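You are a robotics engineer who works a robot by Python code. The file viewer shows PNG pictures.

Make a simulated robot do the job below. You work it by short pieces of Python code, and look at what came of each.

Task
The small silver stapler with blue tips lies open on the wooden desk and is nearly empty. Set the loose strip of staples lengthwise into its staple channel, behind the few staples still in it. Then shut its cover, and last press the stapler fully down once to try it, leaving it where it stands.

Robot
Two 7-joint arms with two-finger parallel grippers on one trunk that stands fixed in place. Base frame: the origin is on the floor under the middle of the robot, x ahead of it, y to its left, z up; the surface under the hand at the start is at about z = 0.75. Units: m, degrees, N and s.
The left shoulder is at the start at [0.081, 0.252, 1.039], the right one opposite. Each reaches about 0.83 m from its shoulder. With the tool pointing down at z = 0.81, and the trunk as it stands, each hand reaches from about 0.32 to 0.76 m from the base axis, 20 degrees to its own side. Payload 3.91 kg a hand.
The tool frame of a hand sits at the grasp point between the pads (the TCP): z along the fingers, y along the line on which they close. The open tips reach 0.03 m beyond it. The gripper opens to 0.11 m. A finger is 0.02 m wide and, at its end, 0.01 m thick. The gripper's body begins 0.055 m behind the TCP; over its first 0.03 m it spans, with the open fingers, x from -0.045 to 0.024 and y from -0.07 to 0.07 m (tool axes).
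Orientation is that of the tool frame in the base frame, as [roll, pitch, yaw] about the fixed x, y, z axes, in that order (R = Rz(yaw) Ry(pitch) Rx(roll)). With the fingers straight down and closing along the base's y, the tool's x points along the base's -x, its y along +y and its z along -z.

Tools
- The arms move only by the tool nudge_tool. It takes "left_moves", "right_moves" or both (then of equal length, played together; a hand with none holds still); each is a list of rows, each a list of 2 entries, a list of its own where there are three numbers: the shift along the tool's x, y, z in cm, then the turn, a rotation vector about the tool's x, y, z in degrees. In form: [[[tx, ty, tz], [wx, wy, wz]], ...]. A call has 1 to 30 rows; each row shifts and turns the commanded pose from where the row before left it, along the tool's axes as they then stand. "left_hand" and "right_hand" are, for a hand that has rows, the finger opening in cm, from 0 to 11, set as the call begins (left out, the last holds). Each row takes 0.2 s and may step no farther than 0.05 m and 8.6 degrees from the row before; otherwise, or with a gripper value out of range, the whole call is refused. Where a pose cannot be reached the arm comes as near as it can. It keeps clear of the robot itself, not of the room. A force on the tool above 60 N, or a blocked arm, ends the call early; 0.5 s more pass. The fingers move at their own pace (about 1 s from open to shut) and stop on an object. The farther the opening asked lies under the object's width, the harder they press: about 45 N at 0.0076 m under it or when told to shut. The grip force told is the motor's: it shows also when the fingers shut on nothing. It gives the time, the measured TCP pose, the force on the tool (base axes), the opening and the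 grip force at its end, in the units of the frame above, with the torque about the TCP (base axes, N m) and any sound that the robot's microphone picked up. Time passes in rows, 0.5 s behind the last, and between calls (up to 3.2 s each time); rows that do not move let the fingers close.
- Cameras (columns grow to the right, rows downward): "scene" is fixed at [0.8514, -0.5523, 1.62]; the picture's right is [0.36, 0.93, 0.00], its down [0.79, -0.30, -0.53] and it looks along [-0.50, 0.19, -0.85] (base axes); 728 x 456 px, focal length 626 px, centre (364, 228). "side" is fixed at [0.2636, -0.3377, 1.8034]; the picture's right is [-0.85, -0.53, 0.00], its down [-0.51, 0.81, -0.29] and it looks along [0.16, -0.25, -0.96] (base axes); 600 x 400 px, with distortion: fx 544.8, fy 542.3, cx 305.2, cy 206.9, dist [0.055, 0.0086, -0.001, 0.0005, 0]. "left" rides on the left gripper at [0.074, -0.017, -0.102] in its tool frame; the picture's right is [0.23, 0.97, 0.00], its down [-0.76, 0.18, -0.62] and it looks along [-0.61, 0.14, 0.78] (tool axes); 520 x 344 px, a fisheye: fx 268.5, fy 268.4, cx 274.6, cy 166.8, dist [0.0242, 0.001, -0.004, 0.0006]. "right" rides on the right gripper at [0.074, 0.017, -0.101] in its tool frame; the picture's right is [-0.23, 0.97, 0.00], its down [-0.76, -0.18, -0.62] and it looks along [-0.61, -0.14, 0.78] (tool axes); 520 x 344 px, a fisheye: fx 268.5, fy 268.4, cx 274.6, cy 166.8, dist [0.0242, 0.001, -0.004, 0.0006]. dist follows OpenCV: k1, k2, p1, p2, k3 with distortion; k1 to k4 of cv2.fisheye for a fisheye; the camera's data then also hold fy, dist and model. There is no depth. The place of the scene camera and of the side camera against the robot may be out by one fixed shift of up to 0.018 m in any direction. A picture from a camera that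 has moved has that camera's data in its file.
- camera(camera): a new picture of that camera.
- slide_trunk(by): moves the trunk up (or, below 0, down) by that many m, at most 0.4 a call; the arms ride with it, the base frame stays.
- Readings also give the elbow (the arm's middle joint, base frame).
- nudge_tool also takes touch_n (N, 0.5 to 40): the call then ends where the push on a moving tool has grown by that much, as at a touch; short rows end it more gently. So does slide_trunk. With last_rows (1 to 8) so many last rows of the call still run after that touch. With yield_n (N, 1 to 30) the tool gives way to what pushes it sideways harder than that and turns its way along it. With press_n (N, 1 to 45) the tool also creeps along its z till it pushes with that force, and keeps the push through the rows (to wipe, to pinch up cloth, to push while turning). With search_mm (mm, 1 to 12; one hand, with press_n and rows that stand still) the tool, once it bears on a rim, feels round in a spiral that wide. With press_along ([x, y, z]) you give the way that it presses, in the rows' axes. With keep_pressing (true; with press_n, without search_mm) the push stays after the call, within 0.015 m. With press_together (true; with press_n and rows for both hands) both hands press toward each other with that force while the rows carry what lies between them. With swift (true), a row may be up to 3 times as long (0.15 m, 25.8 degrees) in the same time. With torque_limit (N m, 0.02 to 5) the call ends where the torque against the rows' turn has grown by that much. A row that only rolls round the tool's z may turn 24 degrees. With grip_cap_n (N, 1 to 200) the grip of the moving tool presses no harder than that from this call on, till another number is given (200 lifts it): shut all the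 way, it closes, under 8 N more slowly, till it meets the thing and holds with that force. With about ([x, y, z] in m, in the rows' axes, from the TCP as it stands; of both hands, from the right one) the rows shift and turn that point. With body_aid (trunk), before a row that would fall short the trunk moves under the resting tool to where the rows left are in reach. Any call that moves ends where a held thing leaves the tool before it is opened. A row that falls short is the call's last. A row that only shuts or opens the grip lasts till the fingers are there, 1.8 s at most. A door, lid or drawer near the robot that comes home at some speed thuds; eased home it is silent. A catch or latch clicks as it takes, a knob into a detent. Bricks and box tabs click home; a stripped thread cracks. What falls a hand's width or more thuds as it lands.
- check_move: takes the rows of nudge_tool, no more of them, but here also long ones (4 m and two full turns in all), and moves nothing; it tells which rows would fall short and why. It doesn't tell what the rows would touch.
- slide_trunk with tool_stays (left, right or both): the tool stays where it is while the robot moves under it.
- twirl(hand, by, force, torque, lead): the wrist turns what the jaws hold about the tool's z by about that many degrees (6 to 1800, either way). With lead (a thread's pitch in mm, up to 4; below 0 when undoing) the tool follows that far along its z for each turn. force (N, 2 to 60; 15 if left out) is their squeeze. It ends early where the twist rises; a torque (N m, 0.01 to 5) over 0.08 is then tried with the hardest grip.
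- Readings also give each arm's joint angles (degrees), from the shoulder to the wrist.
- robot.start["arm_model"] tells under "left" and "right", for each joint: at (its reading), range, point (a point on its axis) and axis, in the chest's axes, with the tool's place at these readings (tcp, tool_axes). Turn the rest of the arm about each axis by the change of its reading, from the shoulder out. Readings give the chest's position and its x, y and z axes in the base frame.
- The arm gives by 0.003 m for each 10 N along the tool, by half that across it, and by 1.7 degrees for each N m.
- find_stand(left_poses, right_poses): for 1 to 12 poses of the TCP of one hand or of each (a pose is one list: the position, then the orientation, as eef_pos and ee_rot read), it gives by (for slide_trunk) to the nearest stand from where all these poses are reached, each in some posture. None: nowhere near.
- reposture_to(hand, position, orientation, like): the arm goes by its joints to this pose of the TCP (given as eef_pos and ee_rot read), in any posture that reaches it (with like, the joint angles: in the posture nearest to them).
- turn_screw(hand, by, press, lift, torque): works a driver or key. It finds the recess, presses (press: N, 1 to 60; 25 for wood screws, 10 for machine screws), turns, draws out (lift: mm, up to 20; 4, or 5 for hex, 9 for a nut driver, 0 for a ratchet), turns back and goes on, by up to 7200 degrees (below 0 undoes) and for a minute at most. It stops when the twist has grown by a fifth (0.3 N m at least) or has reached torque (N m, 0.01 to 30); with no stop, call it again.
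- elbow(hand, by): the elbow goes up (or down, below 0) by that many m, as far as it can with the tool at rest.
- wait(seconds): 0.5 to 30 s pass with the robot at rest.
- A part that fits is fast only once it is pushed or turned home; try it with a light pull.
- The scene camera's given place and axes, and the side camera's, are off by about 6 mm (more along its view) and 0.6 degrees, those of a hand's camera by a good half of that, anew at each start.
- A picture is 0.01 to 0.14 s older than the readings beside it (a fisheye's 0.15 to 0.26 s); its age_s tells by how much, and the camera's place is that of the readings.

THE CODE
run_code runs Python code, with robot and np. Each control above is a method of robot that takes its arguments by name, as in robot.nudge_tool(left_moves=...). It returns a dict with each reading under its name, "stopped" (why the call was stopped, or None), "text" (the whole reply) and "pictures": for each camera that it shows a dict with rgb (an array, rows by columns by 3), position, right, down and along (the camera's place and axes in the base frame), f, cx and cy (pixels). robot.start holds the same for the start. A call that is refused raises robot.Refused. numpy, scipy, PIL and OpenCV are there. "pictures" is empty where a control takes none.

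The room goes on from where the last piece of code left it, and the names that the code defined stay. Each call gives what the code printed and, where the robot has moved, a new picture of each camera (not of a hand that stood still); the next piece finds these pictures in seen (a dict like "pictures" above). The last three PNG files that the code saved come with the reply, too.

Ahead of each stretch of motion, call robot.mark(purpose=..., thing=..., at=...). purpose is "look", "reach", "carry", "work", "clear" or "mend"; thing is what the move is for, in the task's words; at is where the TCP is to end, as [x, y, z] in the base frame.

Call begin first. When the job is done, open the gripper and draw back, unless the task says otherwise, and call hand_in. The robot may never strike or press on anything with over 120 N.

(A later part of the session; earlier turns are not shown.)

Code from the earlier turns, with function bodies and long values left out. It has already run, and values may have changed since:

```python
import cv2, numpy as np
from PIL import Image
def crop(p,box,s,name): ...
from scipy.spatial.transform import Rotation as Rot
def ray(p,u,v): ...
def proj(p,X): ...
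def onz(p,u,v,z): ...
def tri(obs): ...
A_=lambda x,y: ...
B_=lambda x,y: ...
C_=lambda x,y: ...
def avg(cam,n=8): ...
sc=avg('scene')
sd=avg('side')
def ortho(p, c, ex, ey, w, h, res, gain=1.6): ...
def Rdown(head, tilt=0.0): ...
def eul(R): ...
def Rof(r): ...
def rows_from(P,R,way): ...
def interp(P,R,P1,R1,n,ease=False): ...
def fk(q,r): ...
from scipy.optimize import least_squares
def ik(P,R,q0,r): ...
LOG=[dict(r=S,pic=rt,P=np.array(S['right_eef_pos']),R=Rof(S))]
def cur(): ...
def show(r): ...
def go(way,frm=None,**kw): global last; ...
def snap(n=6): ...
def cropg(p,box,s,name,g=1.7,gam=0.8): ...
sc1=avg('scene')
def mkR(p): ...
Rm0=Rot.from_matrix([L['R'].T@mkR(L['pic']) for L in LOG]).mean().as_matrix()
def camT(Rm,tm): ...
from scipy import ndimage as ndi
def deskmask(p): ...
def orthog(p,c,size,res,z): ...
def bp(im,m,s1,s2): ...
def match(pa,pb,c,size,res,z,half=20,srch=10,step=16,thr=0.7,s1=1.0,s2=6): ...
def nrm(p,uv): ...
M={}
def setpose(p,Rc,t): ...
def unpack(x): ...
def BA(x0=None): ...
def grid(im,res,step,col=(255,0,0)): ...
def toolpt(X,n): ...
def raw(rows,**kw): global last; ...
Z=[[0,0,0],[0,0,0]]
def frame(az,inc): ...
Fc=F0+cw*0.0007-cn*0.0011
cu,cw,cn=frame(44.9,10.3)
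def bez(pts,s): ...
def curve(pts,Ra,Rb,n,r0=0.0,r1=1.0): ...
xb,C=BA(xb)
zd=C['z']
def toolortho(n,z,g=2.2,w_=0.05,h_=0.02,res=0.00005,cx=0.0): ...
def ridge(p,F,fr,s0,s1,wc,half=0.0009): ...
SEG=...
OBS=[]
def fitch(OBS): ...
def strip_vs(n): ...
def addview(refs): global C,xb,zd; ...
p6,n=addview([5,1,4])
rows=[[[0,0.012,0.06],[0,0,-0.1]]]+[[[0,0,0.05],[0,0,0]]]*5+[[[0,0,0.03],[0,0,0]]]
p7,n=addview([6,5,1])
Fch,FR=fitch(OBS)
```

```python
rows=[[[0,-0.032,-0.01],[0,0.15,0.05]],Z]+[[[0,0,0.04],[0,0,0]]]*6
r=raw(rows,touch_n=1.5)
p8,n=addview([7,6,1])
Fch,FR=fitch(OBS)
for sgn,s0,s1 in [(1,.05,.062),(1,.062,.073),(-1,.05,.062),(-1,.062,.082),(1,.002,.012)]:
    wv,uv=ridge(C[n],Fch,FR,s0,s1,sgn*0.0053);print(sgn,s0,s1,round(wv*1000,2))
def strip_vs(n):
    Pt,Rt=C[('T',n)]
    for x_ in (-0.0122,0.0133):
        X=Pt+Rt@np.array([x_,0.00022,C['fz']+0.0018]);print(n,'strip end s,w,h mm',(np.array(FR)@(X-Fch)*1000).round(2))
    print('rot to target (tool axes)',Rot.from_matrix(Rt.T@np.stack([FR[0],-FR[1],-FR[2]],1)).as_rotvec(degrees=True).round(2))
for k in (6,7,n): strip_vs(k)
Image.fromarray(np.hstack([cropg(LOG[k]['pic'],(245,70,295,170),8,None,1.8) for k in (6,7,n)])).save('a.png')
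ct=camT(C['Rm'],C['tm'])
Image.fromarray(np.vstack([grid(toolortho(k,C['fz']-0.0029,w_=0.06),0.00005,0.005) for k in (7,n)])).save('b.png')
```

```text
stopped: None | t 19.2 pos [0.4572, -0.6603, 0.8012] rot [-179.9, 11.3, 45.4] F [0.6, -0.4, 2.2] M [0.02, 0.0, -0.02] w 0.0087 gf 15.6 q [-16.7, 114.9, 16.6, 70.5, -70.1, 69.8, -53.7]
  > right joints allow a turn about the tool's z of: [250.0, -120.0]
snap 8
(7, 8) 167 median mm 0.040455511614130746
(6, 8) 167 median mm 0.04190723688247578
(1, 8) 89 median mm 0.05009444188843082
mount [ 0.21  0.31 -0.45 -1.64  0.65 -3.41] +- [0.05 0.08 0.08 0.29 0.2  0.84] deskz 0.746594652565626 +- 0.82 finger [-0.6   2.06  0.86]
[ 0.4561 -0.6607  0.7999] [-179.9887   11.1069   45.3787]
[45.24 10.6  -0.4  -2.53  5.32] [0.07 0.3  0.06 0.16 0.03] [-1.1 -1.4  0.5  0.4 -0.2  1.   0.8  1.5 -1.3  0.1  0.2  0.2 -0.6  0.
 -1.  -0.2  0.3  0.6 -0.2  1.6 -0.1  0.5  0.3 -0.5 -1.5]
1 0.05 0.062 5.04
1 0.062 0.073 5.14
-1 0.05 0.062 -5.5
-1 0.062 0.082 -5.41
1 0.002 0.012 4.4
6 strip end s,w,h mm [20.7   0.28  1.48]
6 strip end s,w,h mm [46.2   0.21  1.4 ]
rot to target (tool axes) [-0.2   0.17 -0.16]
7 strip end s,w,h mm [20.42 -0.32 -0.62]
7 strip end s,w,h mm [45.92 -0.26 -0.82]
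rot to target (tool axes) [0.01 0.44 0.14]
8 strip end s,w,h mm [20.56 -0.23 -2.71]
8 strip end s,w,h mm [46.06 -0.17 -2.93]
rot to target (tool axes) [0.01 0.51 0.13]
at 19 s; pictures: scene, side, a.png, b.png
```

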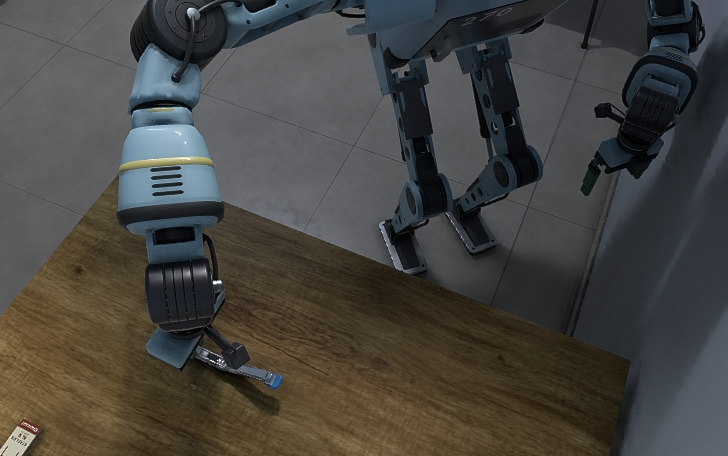

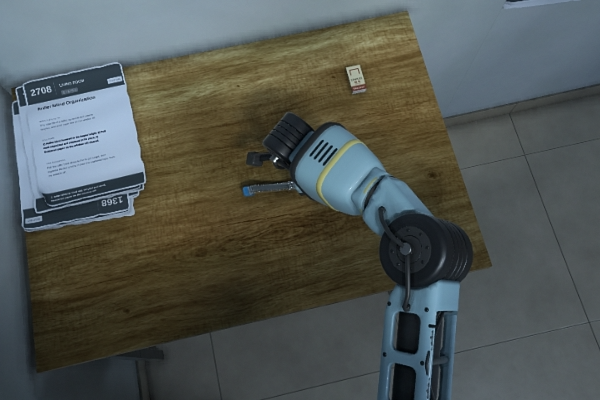

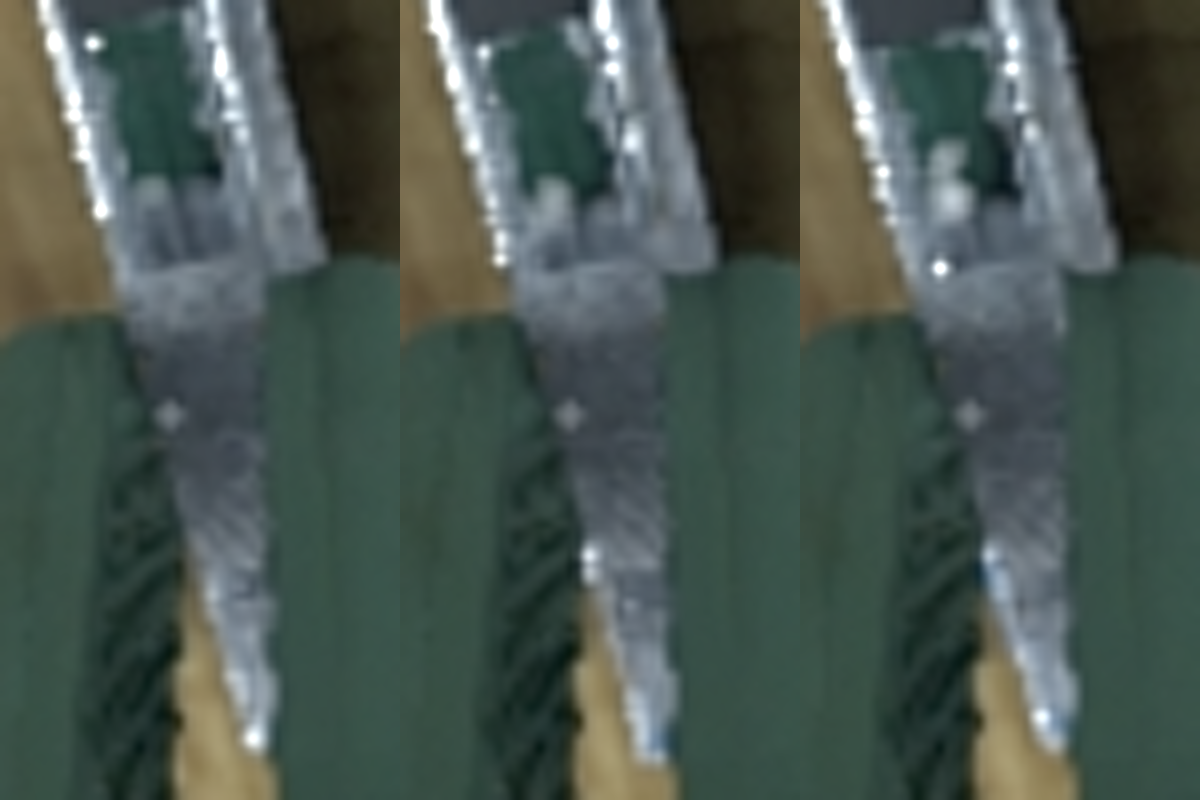

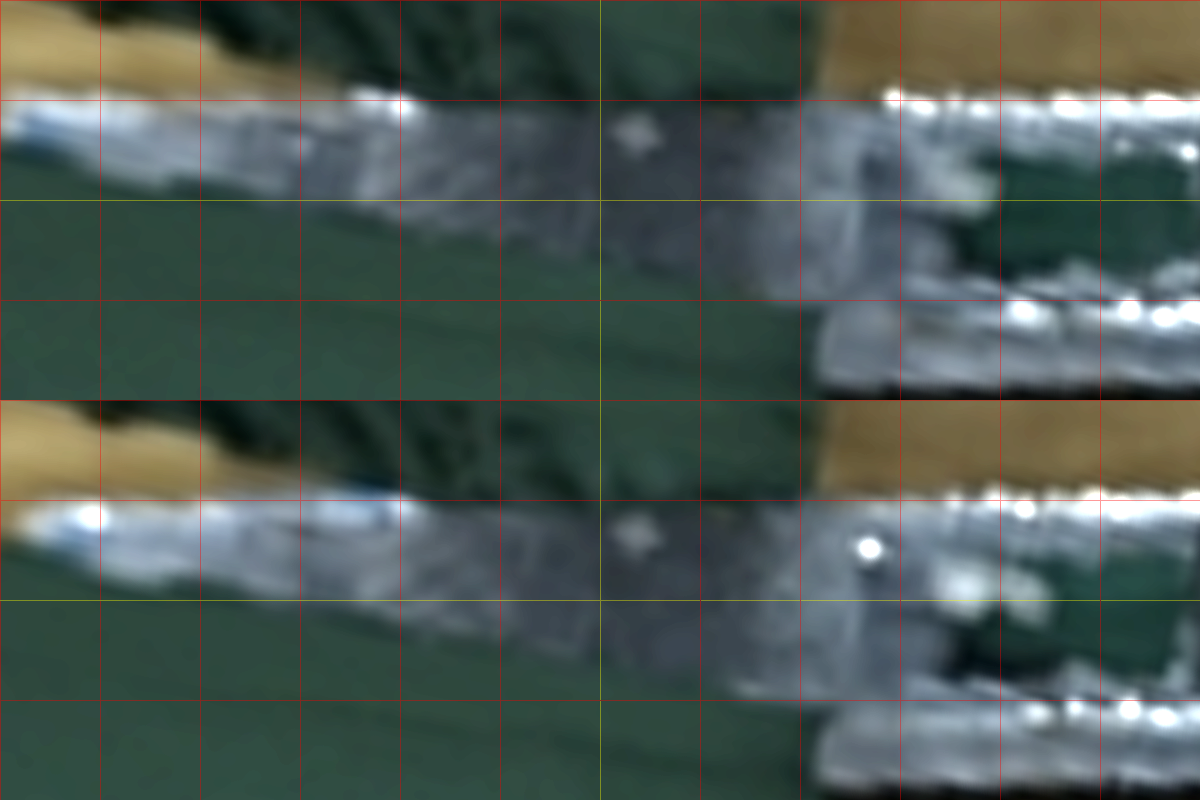

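```python
sc8=avg('scene');sd8=avg('side')
def bluec(p,box):
    a=p['f32'][box[1]:box[3],box[0]:box[2]];b=(a[...,2]-a[...,0])/(a.sum(2)+10);wt=np.clip(b-0.12,0,0.15)
    yy,xx=np.mgrid[box[1]:box[3],box[0]:box[2]];return np.array([(xx*wt).sum(),(yy*wt).sum()])/wt.sum()
bs=(262,368,292,396);bd=(236,180,258,202)
for nm,p in(('sc',sc),('sc1',sc1),('sc8',sc8)): print(nm,bluec(p,bs))
for nm,p in(('sd',sd),('sd8',sd8)): print(nm,bluec(p,bd))
Xc,e=tri([(C['sc'],*bluec(sc1,bs)),(C['sd'],*bluec(sd,bd))]);print(Xc,e,np.array(FR)@(Xc-Fch)*1000)
H0=Fch+FR[0]*0.087-FR[2]*0.003
for th in (0,1,2,3):
    X=H0+Rot.from_rotvec(-FR[1]*np.radians(th)).apply(Xc-H0);print(th,X,proj(C['sc'],X)-proj(C['sc'],Xc),proj(C['sd'],X)-proj(C['sd'],Xc))
Image.fromarray(np.vstack([cropg(p,(190,335,295,400),9,None,1.3) for p in (sc1,sc8)])).save('a.png')
```

```text
sc [276.4555 384.2094]
sc1 [276.8064 383.8625]
sc8 [275.5974 381.8929]
sd [245.4378 192.173 ]
sd8 [245.8017 190.7148]
[ 0.5503 -0.5666  0.7759] [0.5, 0.5] [168.3412  -0.5888  32.0157]
0 [ 0.5503 -0.5666  0.7759] [[0. 0.]] [[0. 0.]]
1 [ 0.55   -0.5669  0.7774] [[-0.3529 -0.4553]] [[ 0.0922 -0.2731]]
2 [ 0.5498 -0.5671  0.7789] [[-0.7231 -0.9179]] [[ 0.1978 -0.5487]]
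3 [ 0.5495 -0.5674  0.7804] [[-1.1104 -1.3877]] [[ 0.3168 -0.8268]]
at 19 s; pictures: a.png
```

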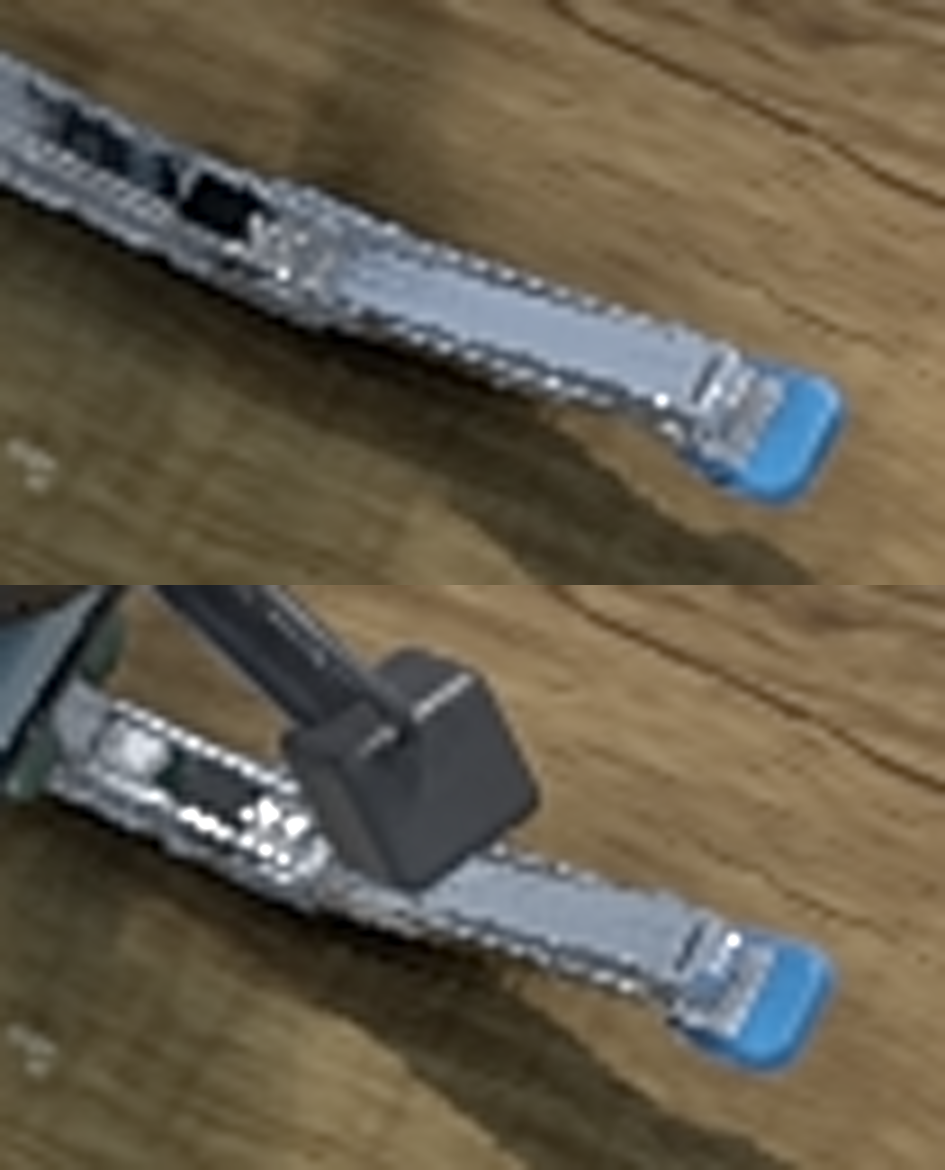

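```python
robot.mark(purpose='work',thing='strip of staples into the staple channel',at=[0.456,-0.6603,0.8005])
r=raw([[[0,-0.015,0],[0,0,0]]]*3+[Z]*2)
p9,n=addview([8,7,1])
sc9=avg('scene');sd9=avg('side');print(bluec(sc9,bs)-bluec(sc1,bs),bluec(sd9,bd)-bluec(sd,bd))
Fch,FR=fitch(OBS)
for sgn,s0,s1 in [(1,.05,.062),(1,.062,.073),(-1,.05,.062),(-1,.062,.082),(1,.002,.012)]:
    wv,uv=ridge(C[n],Fch,FR,s0,s1,sgn*0.0053);print(sgn,s0,s1,round(wv*1000,2))
for k in (8,n): strip_vs(k)
Image.fromarray(np.hstack([cropg(LOG[k]['pic'],(245,70,295,170),8,None,1.8) for k in (7,8,n)])).save('a.png')
ct=camT(C['Rm'],C['tm'])
Image.fromarray(np.vstack([grid(toolortho(k,C['fz']-0.0029,w_=0.07,res=0.00006),0.00006,0.005) for k in (7,8,n)])).save('b.png')
```

```text
stopped: None | t 20.3 pos [0.4573, -0.6602, 0.801] rot [-179.9, 11.2, 45.4] F [0.0, 0.1, 2.2] M [0.02, 0.0, 0.02] w 0.0087 gf 15.9 q [-16.7, 114.9, 16.6, 70.5, -70.1, 69.7, -53.7]
  > right joints allow a turn about the tool's z of: [250.0, -120.0]
snap 9
(8, 9) 164 median mm 0.03665573062261265
(7, 9) 165 median mm 0.045114826809954885
(1, 9) 88 median mm 0.05439383523610302
mount [ 0.22  0.32 -0.45 -1.64  0.62 -3.3 ] +- [0.05 0.08 0.08 0.28 0.19 0.83] deskz 0.7465220881922511 +- 0.81 finger [-0.59  2.18  0.86]
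[ 0.4563 -0.6606  0.7998] [-179.9933   11.0823   45.377 ]
[-0.9848 -2.0517] [ 0.3548 -1.4154]
[45.25 10.59 -0.43 -2.61  5.32] [0.07 0.3  0.06 0.16 0.03] [-1.1 -1.4  0.5  0.4 -0.3  1.   0.8  1.5 -1.2  0.1  0.2  0.2 -0.6  0.
 -1.  -0.1  0.3  0.6 -0.2  1.6 -0.1  0.4  0.3 -0.5 -1.5]
1 0.05 0.062 5.01
1 0.062 0.073 5.13
-1 0.05 0.062 -5.5
-1 0.062 0.082 -5.42
1 0.002 0.012 4.25
8 strip end s,w,h mm [20.61 -0.23 -2.68]
8 strip end s,w,h mm [46.11 -0.17 -2.91]
rot to target (tool axes) [0.01 0.52 0.13]
9 strip end s,w,h mm [20.79 -0.25 -2.82]
9 strip end s,w,h mm [46.29 -0.19 -3.04]
rot to target (tool axes) [0.02 0.49 0.12]
at 20 s; pictures: scene, side, a.png, b.png
```

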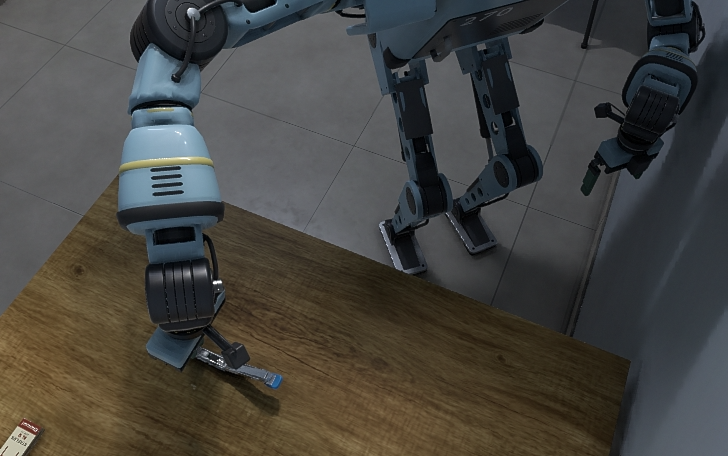

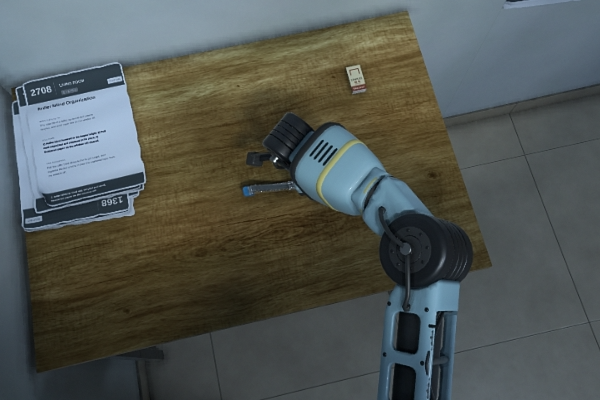

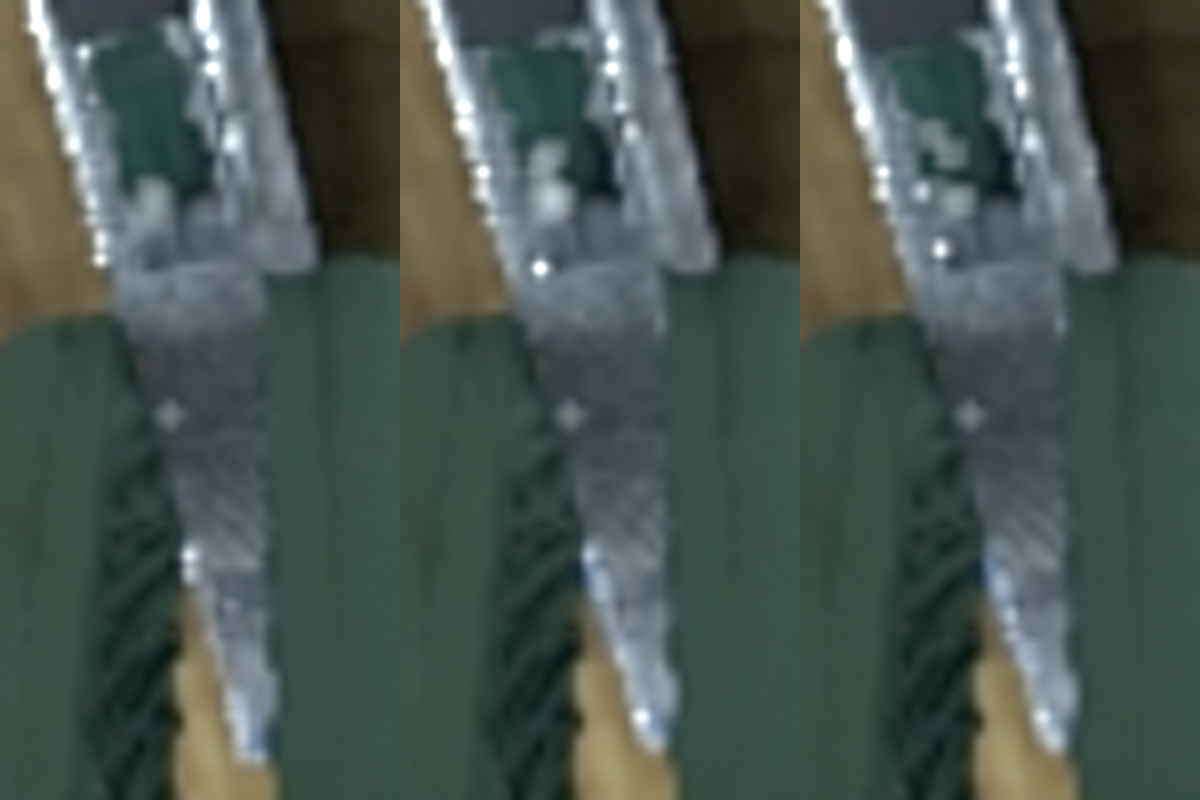

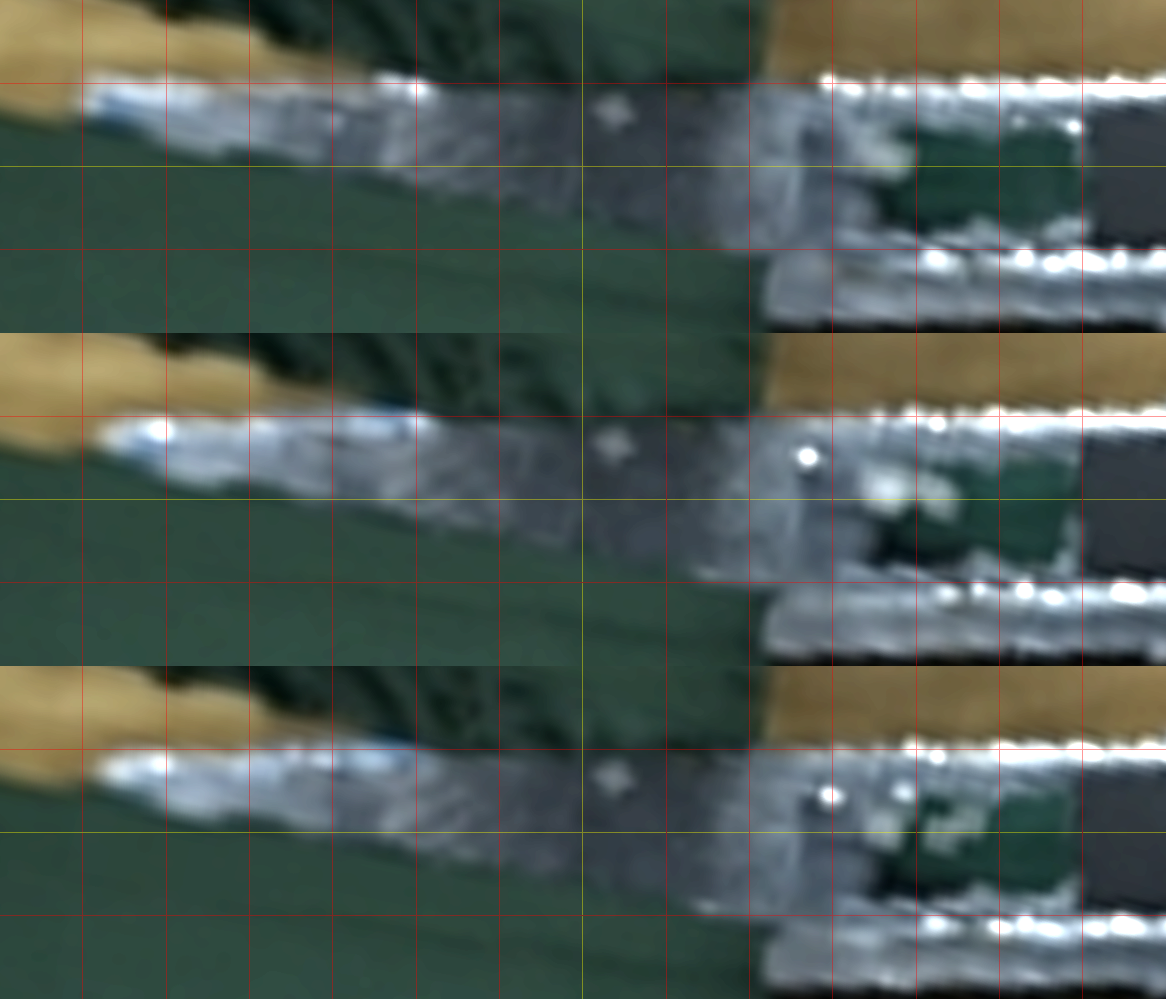

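```python
def quick(ref,nimg=5):
    p=avg('right',nimg);P,R=cur()
    pr=C[ref];q=setpose(p,mkR(p)@Rm0.T@C['Rm'],P+R@C['tm'])
    for it in range(2):
        m=match(pr,q,[0.45,-0.665],0.36,0.0006,zd,step=22)
        na=nrm(pr,m[:,:2]);d=na@np.stack([pr['right'],pr['down'],pr['along']]);X=pr['position']+d*((zd-pr['position'][2])/d[:,2])[:,None]
        R0=mkR(q);t0=q['position']
        f=lambda x:(proj(setpose(p,R0@Rot.from_rotvec(np.radians(x[:3])).as_matrix(),t0+x[3:]/1000),X)-m[:,2:]).ravel()
        s=least_squares(f,np.zeros(6),loss='soft_l1',f_scale=0.15,diff_step=None,x_scale=1.0)
        q=setpose(p,R0@Rot.from_rotvec(np.radians(s.x[:3])).as_matrix(),t0+s.x[3:]/1000)
    Rt=mkR(q)@C['Rm'].T;Pt=q['position']-Rt@C['tm'];return q,Pt,Rt
def state():
    q,Pt,Rt=quick(9)
    e=[np.array(FR)@(Pt+Rt@np.array([x_,0.00022,C['fz']+0.0018])-Fch)*1000 for x_ in (-0.0122,0.0133)]
    d=bluec(avg('scene',4),bs)-bluec(sc1,bs);th=-d[1]/0.47
    rr=[round(ridge(q,Fch,FR,s0,s1,sgn*0.0053)[0]*1000,2) for sgn,s0,s1 in [(1,.05,.062),(1,.062,.073),(-1,.05,.062),(-1,.062,.082)]]
    print('ends',e[0].round(2),e[1].round(2),'tilt',round(th,1),d.round(2),'rims',rr);return q,e,th
q,e,th=state()
Q=[q]
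for i in range(3):
    r=raw([[[0,-0.015,0],[0,0,0]]]*2)
    q,e,th=state();Q.append(q)
    if th<3 or e[1][1]>0.2: break
def toolq(q,z,g=2.2,w_=0.07,h_=0.02,res=0.00006):
    t=dict(ct);t['rgb']=q['rgb'];return grid(ortho(t,[0,0,z],[1,0,0],[0,-1,0],w_,h_,res,g),res,0.005)
Image.fromarray(np.vstack([toolq(q,C['fz']-0.0029) for q in Q])).save('b.png')
```

```text
ends [20.79 -0.25 -2.82] [46.29 -0.19 -3.04] tilt 4.4 [-1.   -2.05] rims [np.float64(5.01), np.float64(5.13), np.float64(-5.51), np.float64(-5.43)]
stopped: None | t 21.2 pos [0.456, -0.66, 0.8002] rot [-180.0, 11.2, 45.4] F [1.2, -1.1, 1.6] M [0.0, -0.03, 0.0] w 0.0087 gf 16.1 q [-16.4, 114.8, 16.5, 70.8, -70.3, 69.7, -53.5]
  > right joints allow a turn about the tool's z of: [250.0, -120.0]
ends [20.75  0.54 -3.16] [46.25  0.59 -3.36] tilt 5.1 [-0.9  -2.42] rims [np.float64(5.74), np.float64(5.84), np.float64(-4.78), np.float64(-4.7)]
at 21 s; pictures: scene, side, b.png
```

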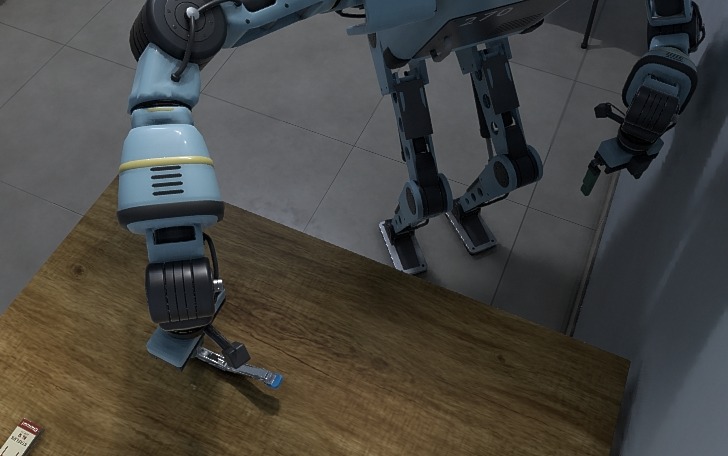

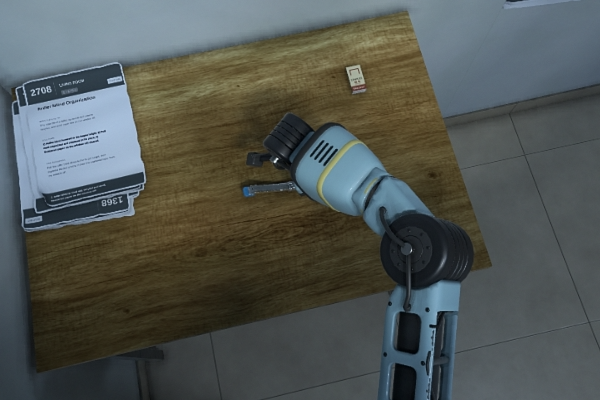

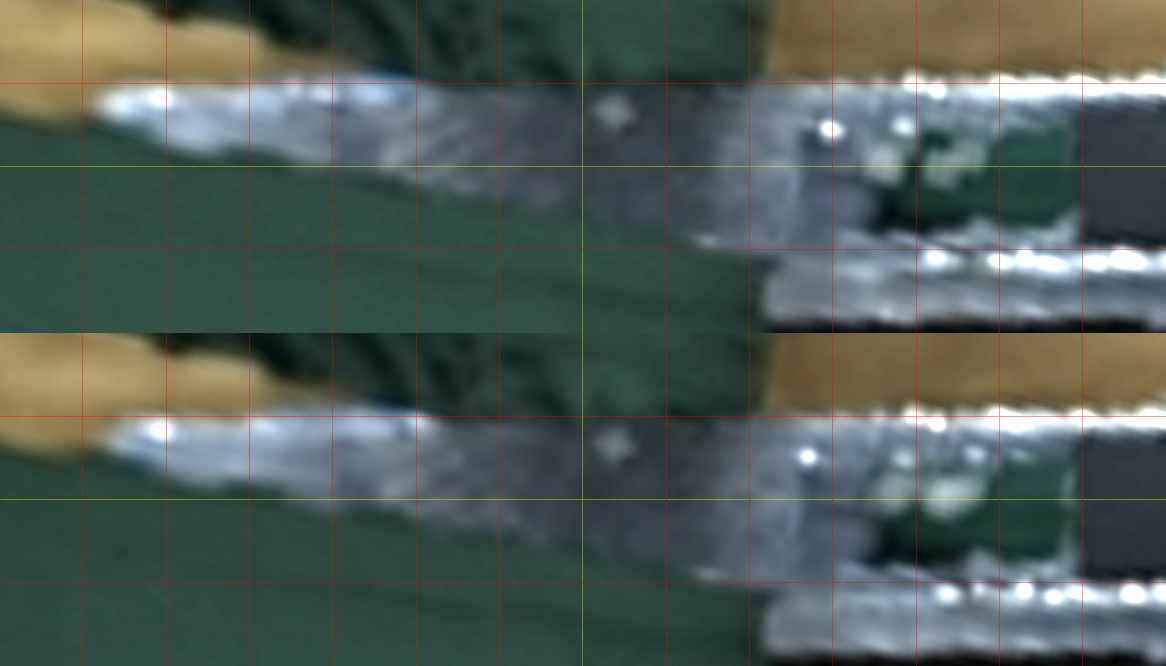

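```python
robot.mark(purpose='mend',thing='strip of staples into the staple channel',at=[0.4563,-0.660,0.8045])
r=raw([[[0,0,-0.15],[0,0,0]],[[0,0,-0.15],[0,0,0]],[[0,0,-0.12],[0,0,0]],[[0,0.0,-0.1],[0,0.2,0]]])
q,e,th=state()
def rel(q,Pt,Rt,segs=((1,.05,.062),(1,.062,.073),(-1,.05,.062),(-1,.062,.082),(1,.002,.012)),w0=0.0007):
    rr=[(sgn,(s0+s1)/2,ridge(q,Fch,FR,s0,s1,sgn*0.0053+w0)[0]*1000) for sgn,s0,s1 in segs]
    print([(a,round(b*1000),round(float(c),2)) for a,b,c in rr])
    return rr
q,Pt,Rt=quick(9,8);rr=rel(q,Pt,Rt)
qq=dict(q)
Image.fromarray(np.vstack([toolq(LOG[6]['pic'],C['fz']-0.0029),toolq(q,C['fz']-0.0029),grid(ortho(q,Fch+FR[0]*0.045,FR[0],FR[1],0.11,0.024,0.00009,1.6),0.00009,0.005)[:,:1166]])).save('b.png')
```

```text
stopped: None | t 22.4 pos [0.4555, -0.6598, 0.805] rot [-179.9, 11.2, 45.5] F [0.2, -0.1, -0.1] M [0.02, 0.0, 0.0] w 0.0087 gf 15.2 q [-15.6, 114.8, 16.3, 71.1, -70.4, 70.3, -53.3]
  > right joints allow a turn about the tool's z of: [250.0, -120.0]
ends [20.54  0.84  0.68] [46.04  0.89  0.47] tilt 0.6 [-0.31 -0.29] rims [np.float64(6.28), np.float64(6.24), np.float64(-4.39), np.float64(-4.52)]
[(1, 56, 6.27), (1, 68, 6.24), (-1, 56, -4.39), (-1, 72, -4.51), (1, 7, 6.67)]
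at 22 s; pictures: scene, right, side, b.png
```

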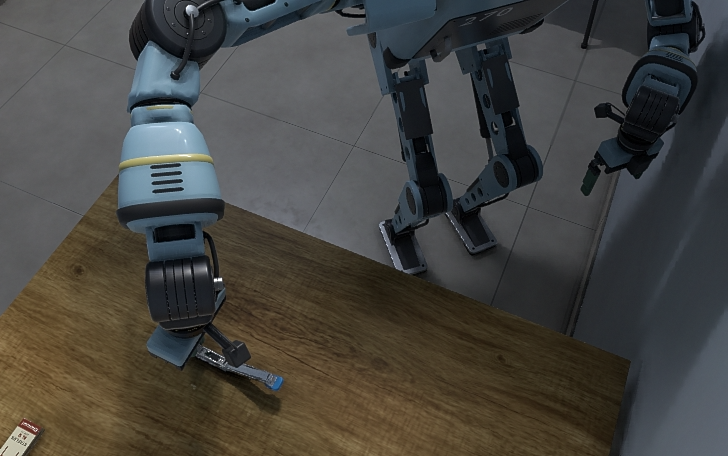

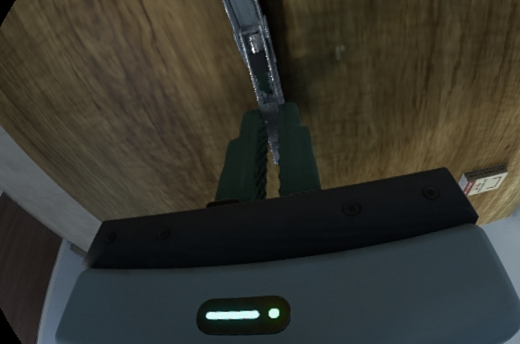

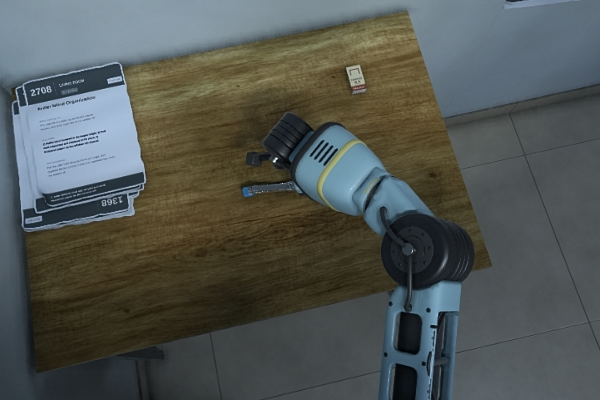

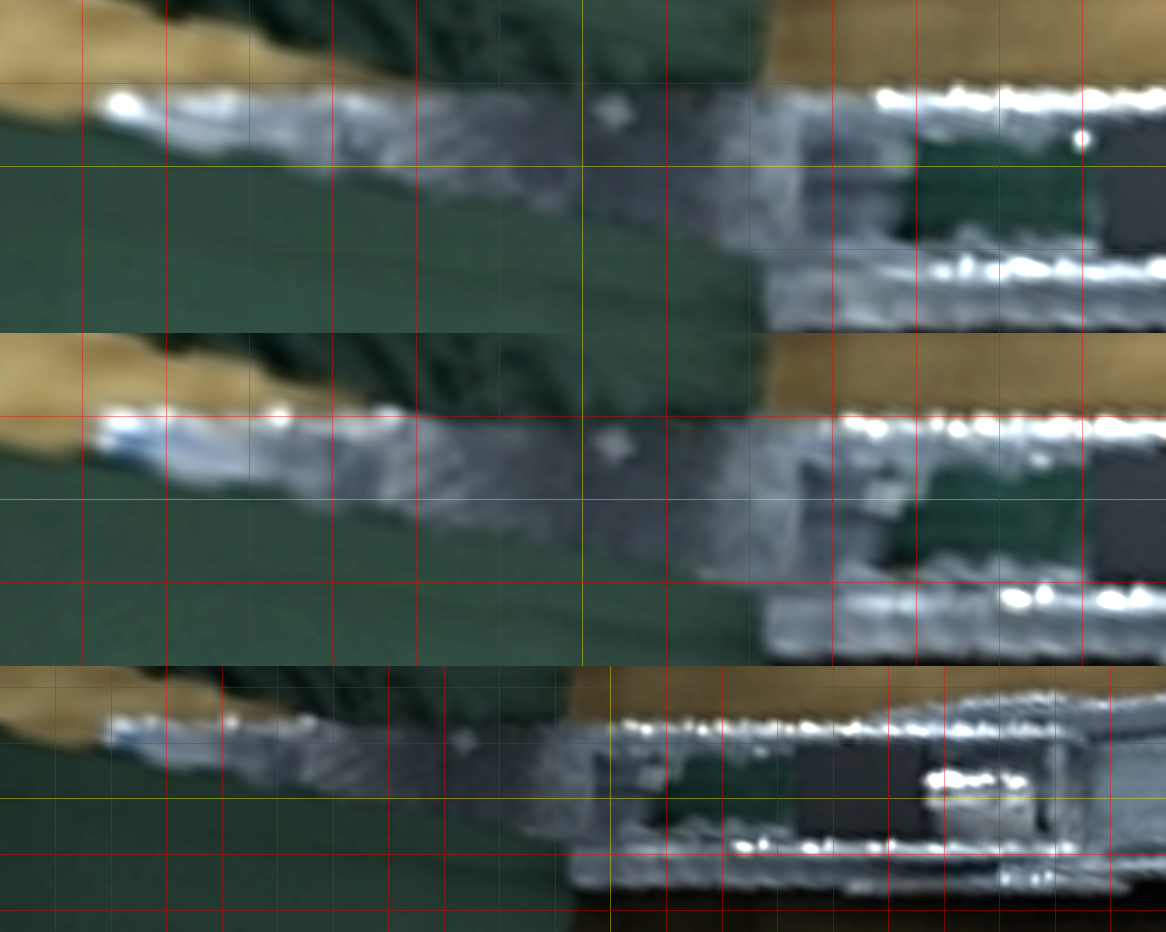

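```python
import matplotlib; matplotlib.use('Agg'); import matplotlib.pyplot as plt
def samp(p,X,ch=None):
    uv=proj(p,X.reshape(-1,3)).reshape(X.shape[0],X.shape[1],2).astype(np.float32)
    return cv2.remap(p['f32'].astype(np.float32),uv[...,0],uv[...,1],cv2.INTER_CUBIC)
def tcam(p): t=dict(ct);t['rgb']=p['rgb'];t['f32']=p['f32'];return t
def tprof(p,x0,x1,z,ys):
    xs=np.arange(x0,x1,0.0001);X=np.stack(np.broadcast_arrays(xs[:,None],ys[None,:],z),-1)
    return samp(tcam(p),X).mean(0)
ys=np.arange(-0.008,0.008,0.00005);zc=C['fz']-0.0029;zb=C['fz']+0.0018
fig,ax=plt.subplots(4,1,figsize=(12,12))
for x0,x1 in((0.0118,0.0128),(0.009,0.0105),(-0.011,-0.008),(0.0138,0.0148)):
    pr=tprof(LOG[4]['pic'],x0,x1,zc,ys);ax[0].plot(ys*1000,pr[:,2],label=str((x0,x1)))
for nm,p,dz in(('now',qq,0.0005),('6',LOG[6]['pic'],0.0014),('7',LOG[7]['pic'],0)):
    pr=tprof(p,0.016,0.033,zb+dz,ys);ax[1].plot(ys*1000,pr[:,2],label=nm)
    pr=tprof(p,-0.030,-0.018,zb+dz,ys);ax[2].plot(ys*1000,pr[:,2],label=nm)
for k in (2,3,4):
    for s0,s1 in((0.003,0.012),(0.015,0.020)):
        ss=np.arange(s0,s1,0.0001);X=Fch+ss[:,None,None]*FR[0]+ys[None,:,None]*FR[1];ax[3].plot(-ys*1000,samp(C[k],X).mean(0)[:,2],label=str((k,s0)))
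for a in ax: a.legend();a.set_xticks(np.arange(-8,8.1,0.5));a.grid();a.tick_params(labelsize=7)
plt.tight_layout();plt.savefig('a.png',dpi=95)
Image.fromarray(np.vstack([toolq(LOG[4]['pic'],zc,2.6,0.04,0.016,0.000035),toolq(qq,zc,2.2,0.04,0.016,0.000035)])).save('b.png')
```

```text
Traceback (most recent call last):
  File "code26", line 2, in <module>
    import matplotlib; matplotlib.use('Agg'); import matplotlib.pyplot as plt
    ^^^^^^^^^^^^^^^^^
ModuleNotFoundError: No module named 'matplotlib'
at 22 s; pictures: none, as the robot has not moved
```

```python
def samp(p,X,ch=None):
    uv=proj(p,X.reshape(-1,3)).reshape(X.shape[0],X.shape[1],2).astype(np.float32)
    return cv2.remap(p['f32'].astype(np.float32),uv[...,0],uv[...,1],cv2.INTER_CUBIC)
def tcam(p): t=dict(ct);t['rgb']=p['rgb'];t['f32']=p['f32'];return t
def tprof(p,x0,x1,z,ys):
    xs=np.arange(x0,x1,0.0001);X=np.stack(np.broadcast_arrays(xs[:,None],ys[None,:],z),-1)
    return samp(tcam(p),X).mean(0)
def plot(curves,xs,W=1200,H=260):
    im=np.full((H,W,3),255,np.uint8);x0,x1=xs[0],xs[-1];mx=max(c.max() for _,c in curves)*1.05
    for g in np.arange(np.ceil(x0),x1,1.0):
        X=int((g-x0)/(x1-x0)*W);cv2.line(im,(X,0),(X,H),(200,200,200),1);cv2.putText(im,'%d'%g,(X+2,H-4),0,0.45,(0,0,0),1)
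    cols=[(220,0,0),(0,150,0),(0,0,220),(200,120,0),(160,0,160),(0,160,160)]
    for i,(nm,c) in enumerate(curves):
        pts=np.c_[(xs-x0)/(x1-x0)*W,H-15-c/mx*(H-20)].astype(np.int32);cv2.polylines(im,[pts],False,cols[i%6],1,cv2.LINE_AA);cv2.putText(im,nm,(5,15+15*i),0,0.45,cols[i%6],1)
    im[-1]=0;return im
ys=np.arange(-0.008,0.00801,0.00005);zc=C['fz']-0.0029;zb=C['fz']+0.0018
pl=[plot([(str((x0,x1)),tprof(LOG[4]['pic'],x0,x1,zc,ys)[:,2]) for x0,x1 in((0.0118,0.0128),(0.009,0.0105),(-0.011,-0.008),(0.0138,0.0148))],ys*1000)]
V=(('now',qq,0.0005),('6',LOG[6]['pic'],0.0014),('7',LOG[7]['pic'],0))
pl.append(plot([(nm,tprof(p,0.016,0.033,zb+dz,ys)[:,2]) for nm,p,dz in V],ys*1000))
pl.append(plot([(nm,tprof(p,-0.030,-0.018,zb+dz,ys)[:,2]) for nm,p,dz in V],ys*1000))
cs=[]
for k in (2,3,4):
    for s0,s1 in((0.003,0.012),(0.015,0.020)):
        ss=np.arange(s0,s1,0.0001);X=Fch+ss[:,None,None]*FR[0]-ys[None,:,None]*FR[1];cs.append((str((k,s0)),samp(C[k],X).mean(0)[:,2]))
pl.append(plot(cs,ys*1000))
Image.fromarray(np.vstack(pl)).save('a.png')
Image.fromarray(np.vstack([toolq(LOG[4]['pic'],zc,2.6,0.04,0.016,0.000035),toolq(qq,zc,2.2,0.04,0.016,0.000035)])).save('b.png')
```

```text
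at 22 s; pictures: a.png, b.png
```

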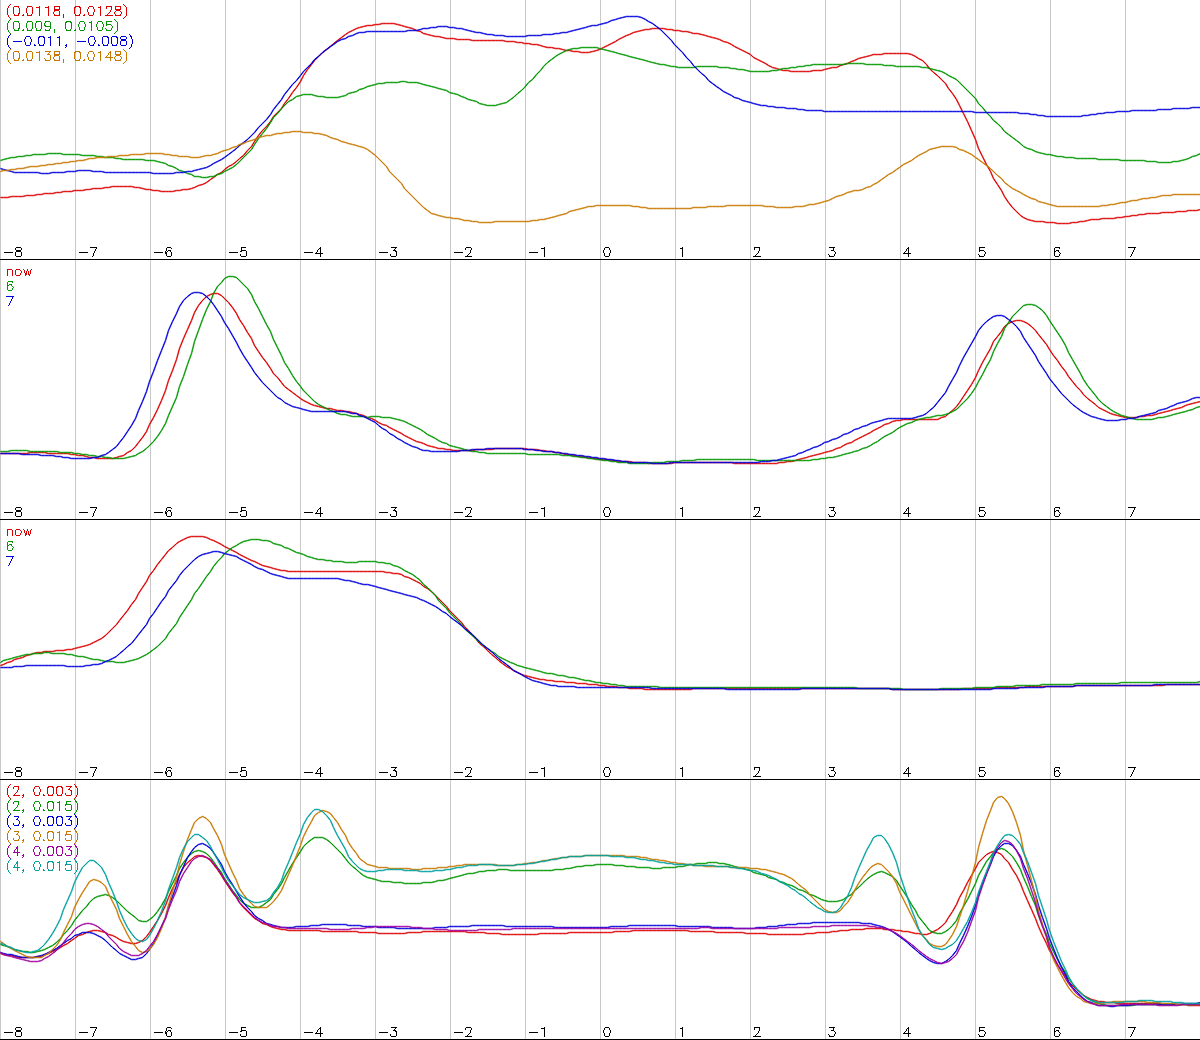

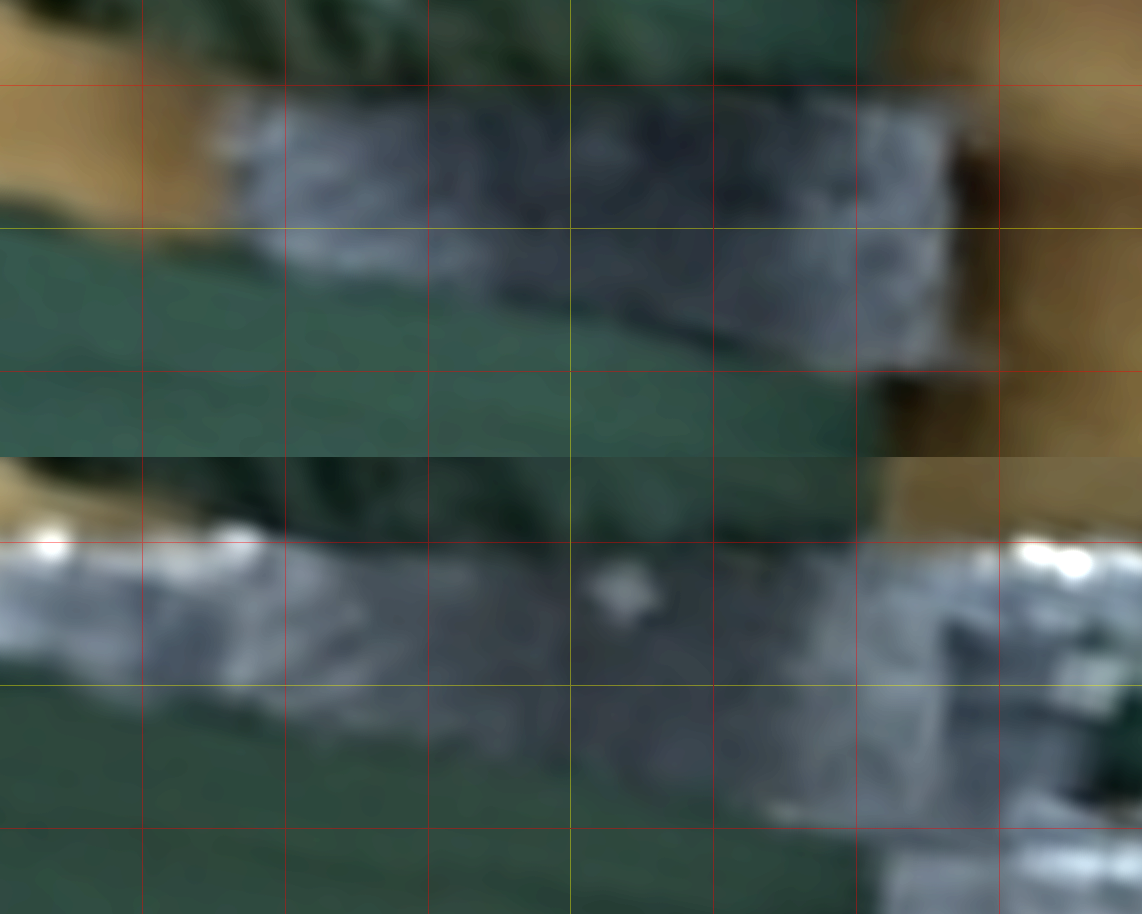

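```python
def chan_tool(p,h):
    out=[]
    pr=ndi.gaussian_filter1d(tprof(p,0.016,0.033,zb+max(h,0)/1000,ys)[:,2],2)
    a=ys[np.argmax(pr*(ys<-0.003))]*1000;b=ys[np.argmax(pr*((ys>0.003)&(ys<0.0068)))]*1000
    def edge(pr):
        k=np.argmax(pr*(ys<-0.0035));lo=pr[:k].min() if k>0 else pr[0];lo=np.median(pr[:15]);hf=(lo+pr[k])/2
        j=k
        while j>0 and pr[j]>hf: j-=1
        return (ys[j]+(hf-pr[j])/(pr[j+1]-pr[j])*0.00005)*1000
    e1=edge(pr);e2=edge(ndi.gaussian_filter1d(tprof(p,-0.030,-0.018,zb+max(h,0)/1000,ys)[:,2],2))
    c=(a+b)/2;sl=(e1-e2+0.05)/49
    print('rims',round(a,2),round(b,2),'edges',round(e1,2),round(e2,2),'strip off rear/front',round(0.32-(c-sl*12),2),round(0.32-(c-sl*37),2))
chan_tool(LOG[6]['pic'],1.4);chan_tool(LOG[7]['pic'],0);chan_tool(qq,0.5)
r=raw([[[0,-0.02,0.0],[0,0,0.35]],[[0,-0.018,0.02],[0,0,0.3]]])
q,e,th=state();chan_tool(q,e[1][2])
Image.fromarray(np.vstack([toolq(qq,zc),toolq(q,zc)])).save('b.png')
```

```text
rims -4.9 5.75 edges -5.5 -5.43 strip off rear/front -0.11 -0.12
rims -5.35 5.3 edges -5.97 -5.92 strip off rear/front 0.34 0.34
rims -5.15 5.6 edges -5.72 -6.18 strip off rear/front 0.22 0.48
stopped: None | t 23.0 pos [0.4563, -0.6587, 0.8054] rot [-179.7, 10.9, 44.7] F [-0.3, 1.2, -0.8] M [-0.03, -0.02, -0.01] w 0.0087 gf 15.9 q [-15.6, 114.8, 16.4, 70.8, -69.9, 70.5, -53.0]
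  > right joints allow a turn about the tool's z of: [250.0, -120.0]
ends [20.62  1.37  2.13] [46.11  1.21  2.1 ] tilt 0.6 [-0.3  -0.28] rims [np.float64(8.17), np.float64(6.86), np.float64(0.96), np.float64(-4.34)]
rims -5.2 5.45 edges -5.78 -6.32 strip off rear/front 0.34 0.65
at 23 s; pictures: scene, side, b.png
```

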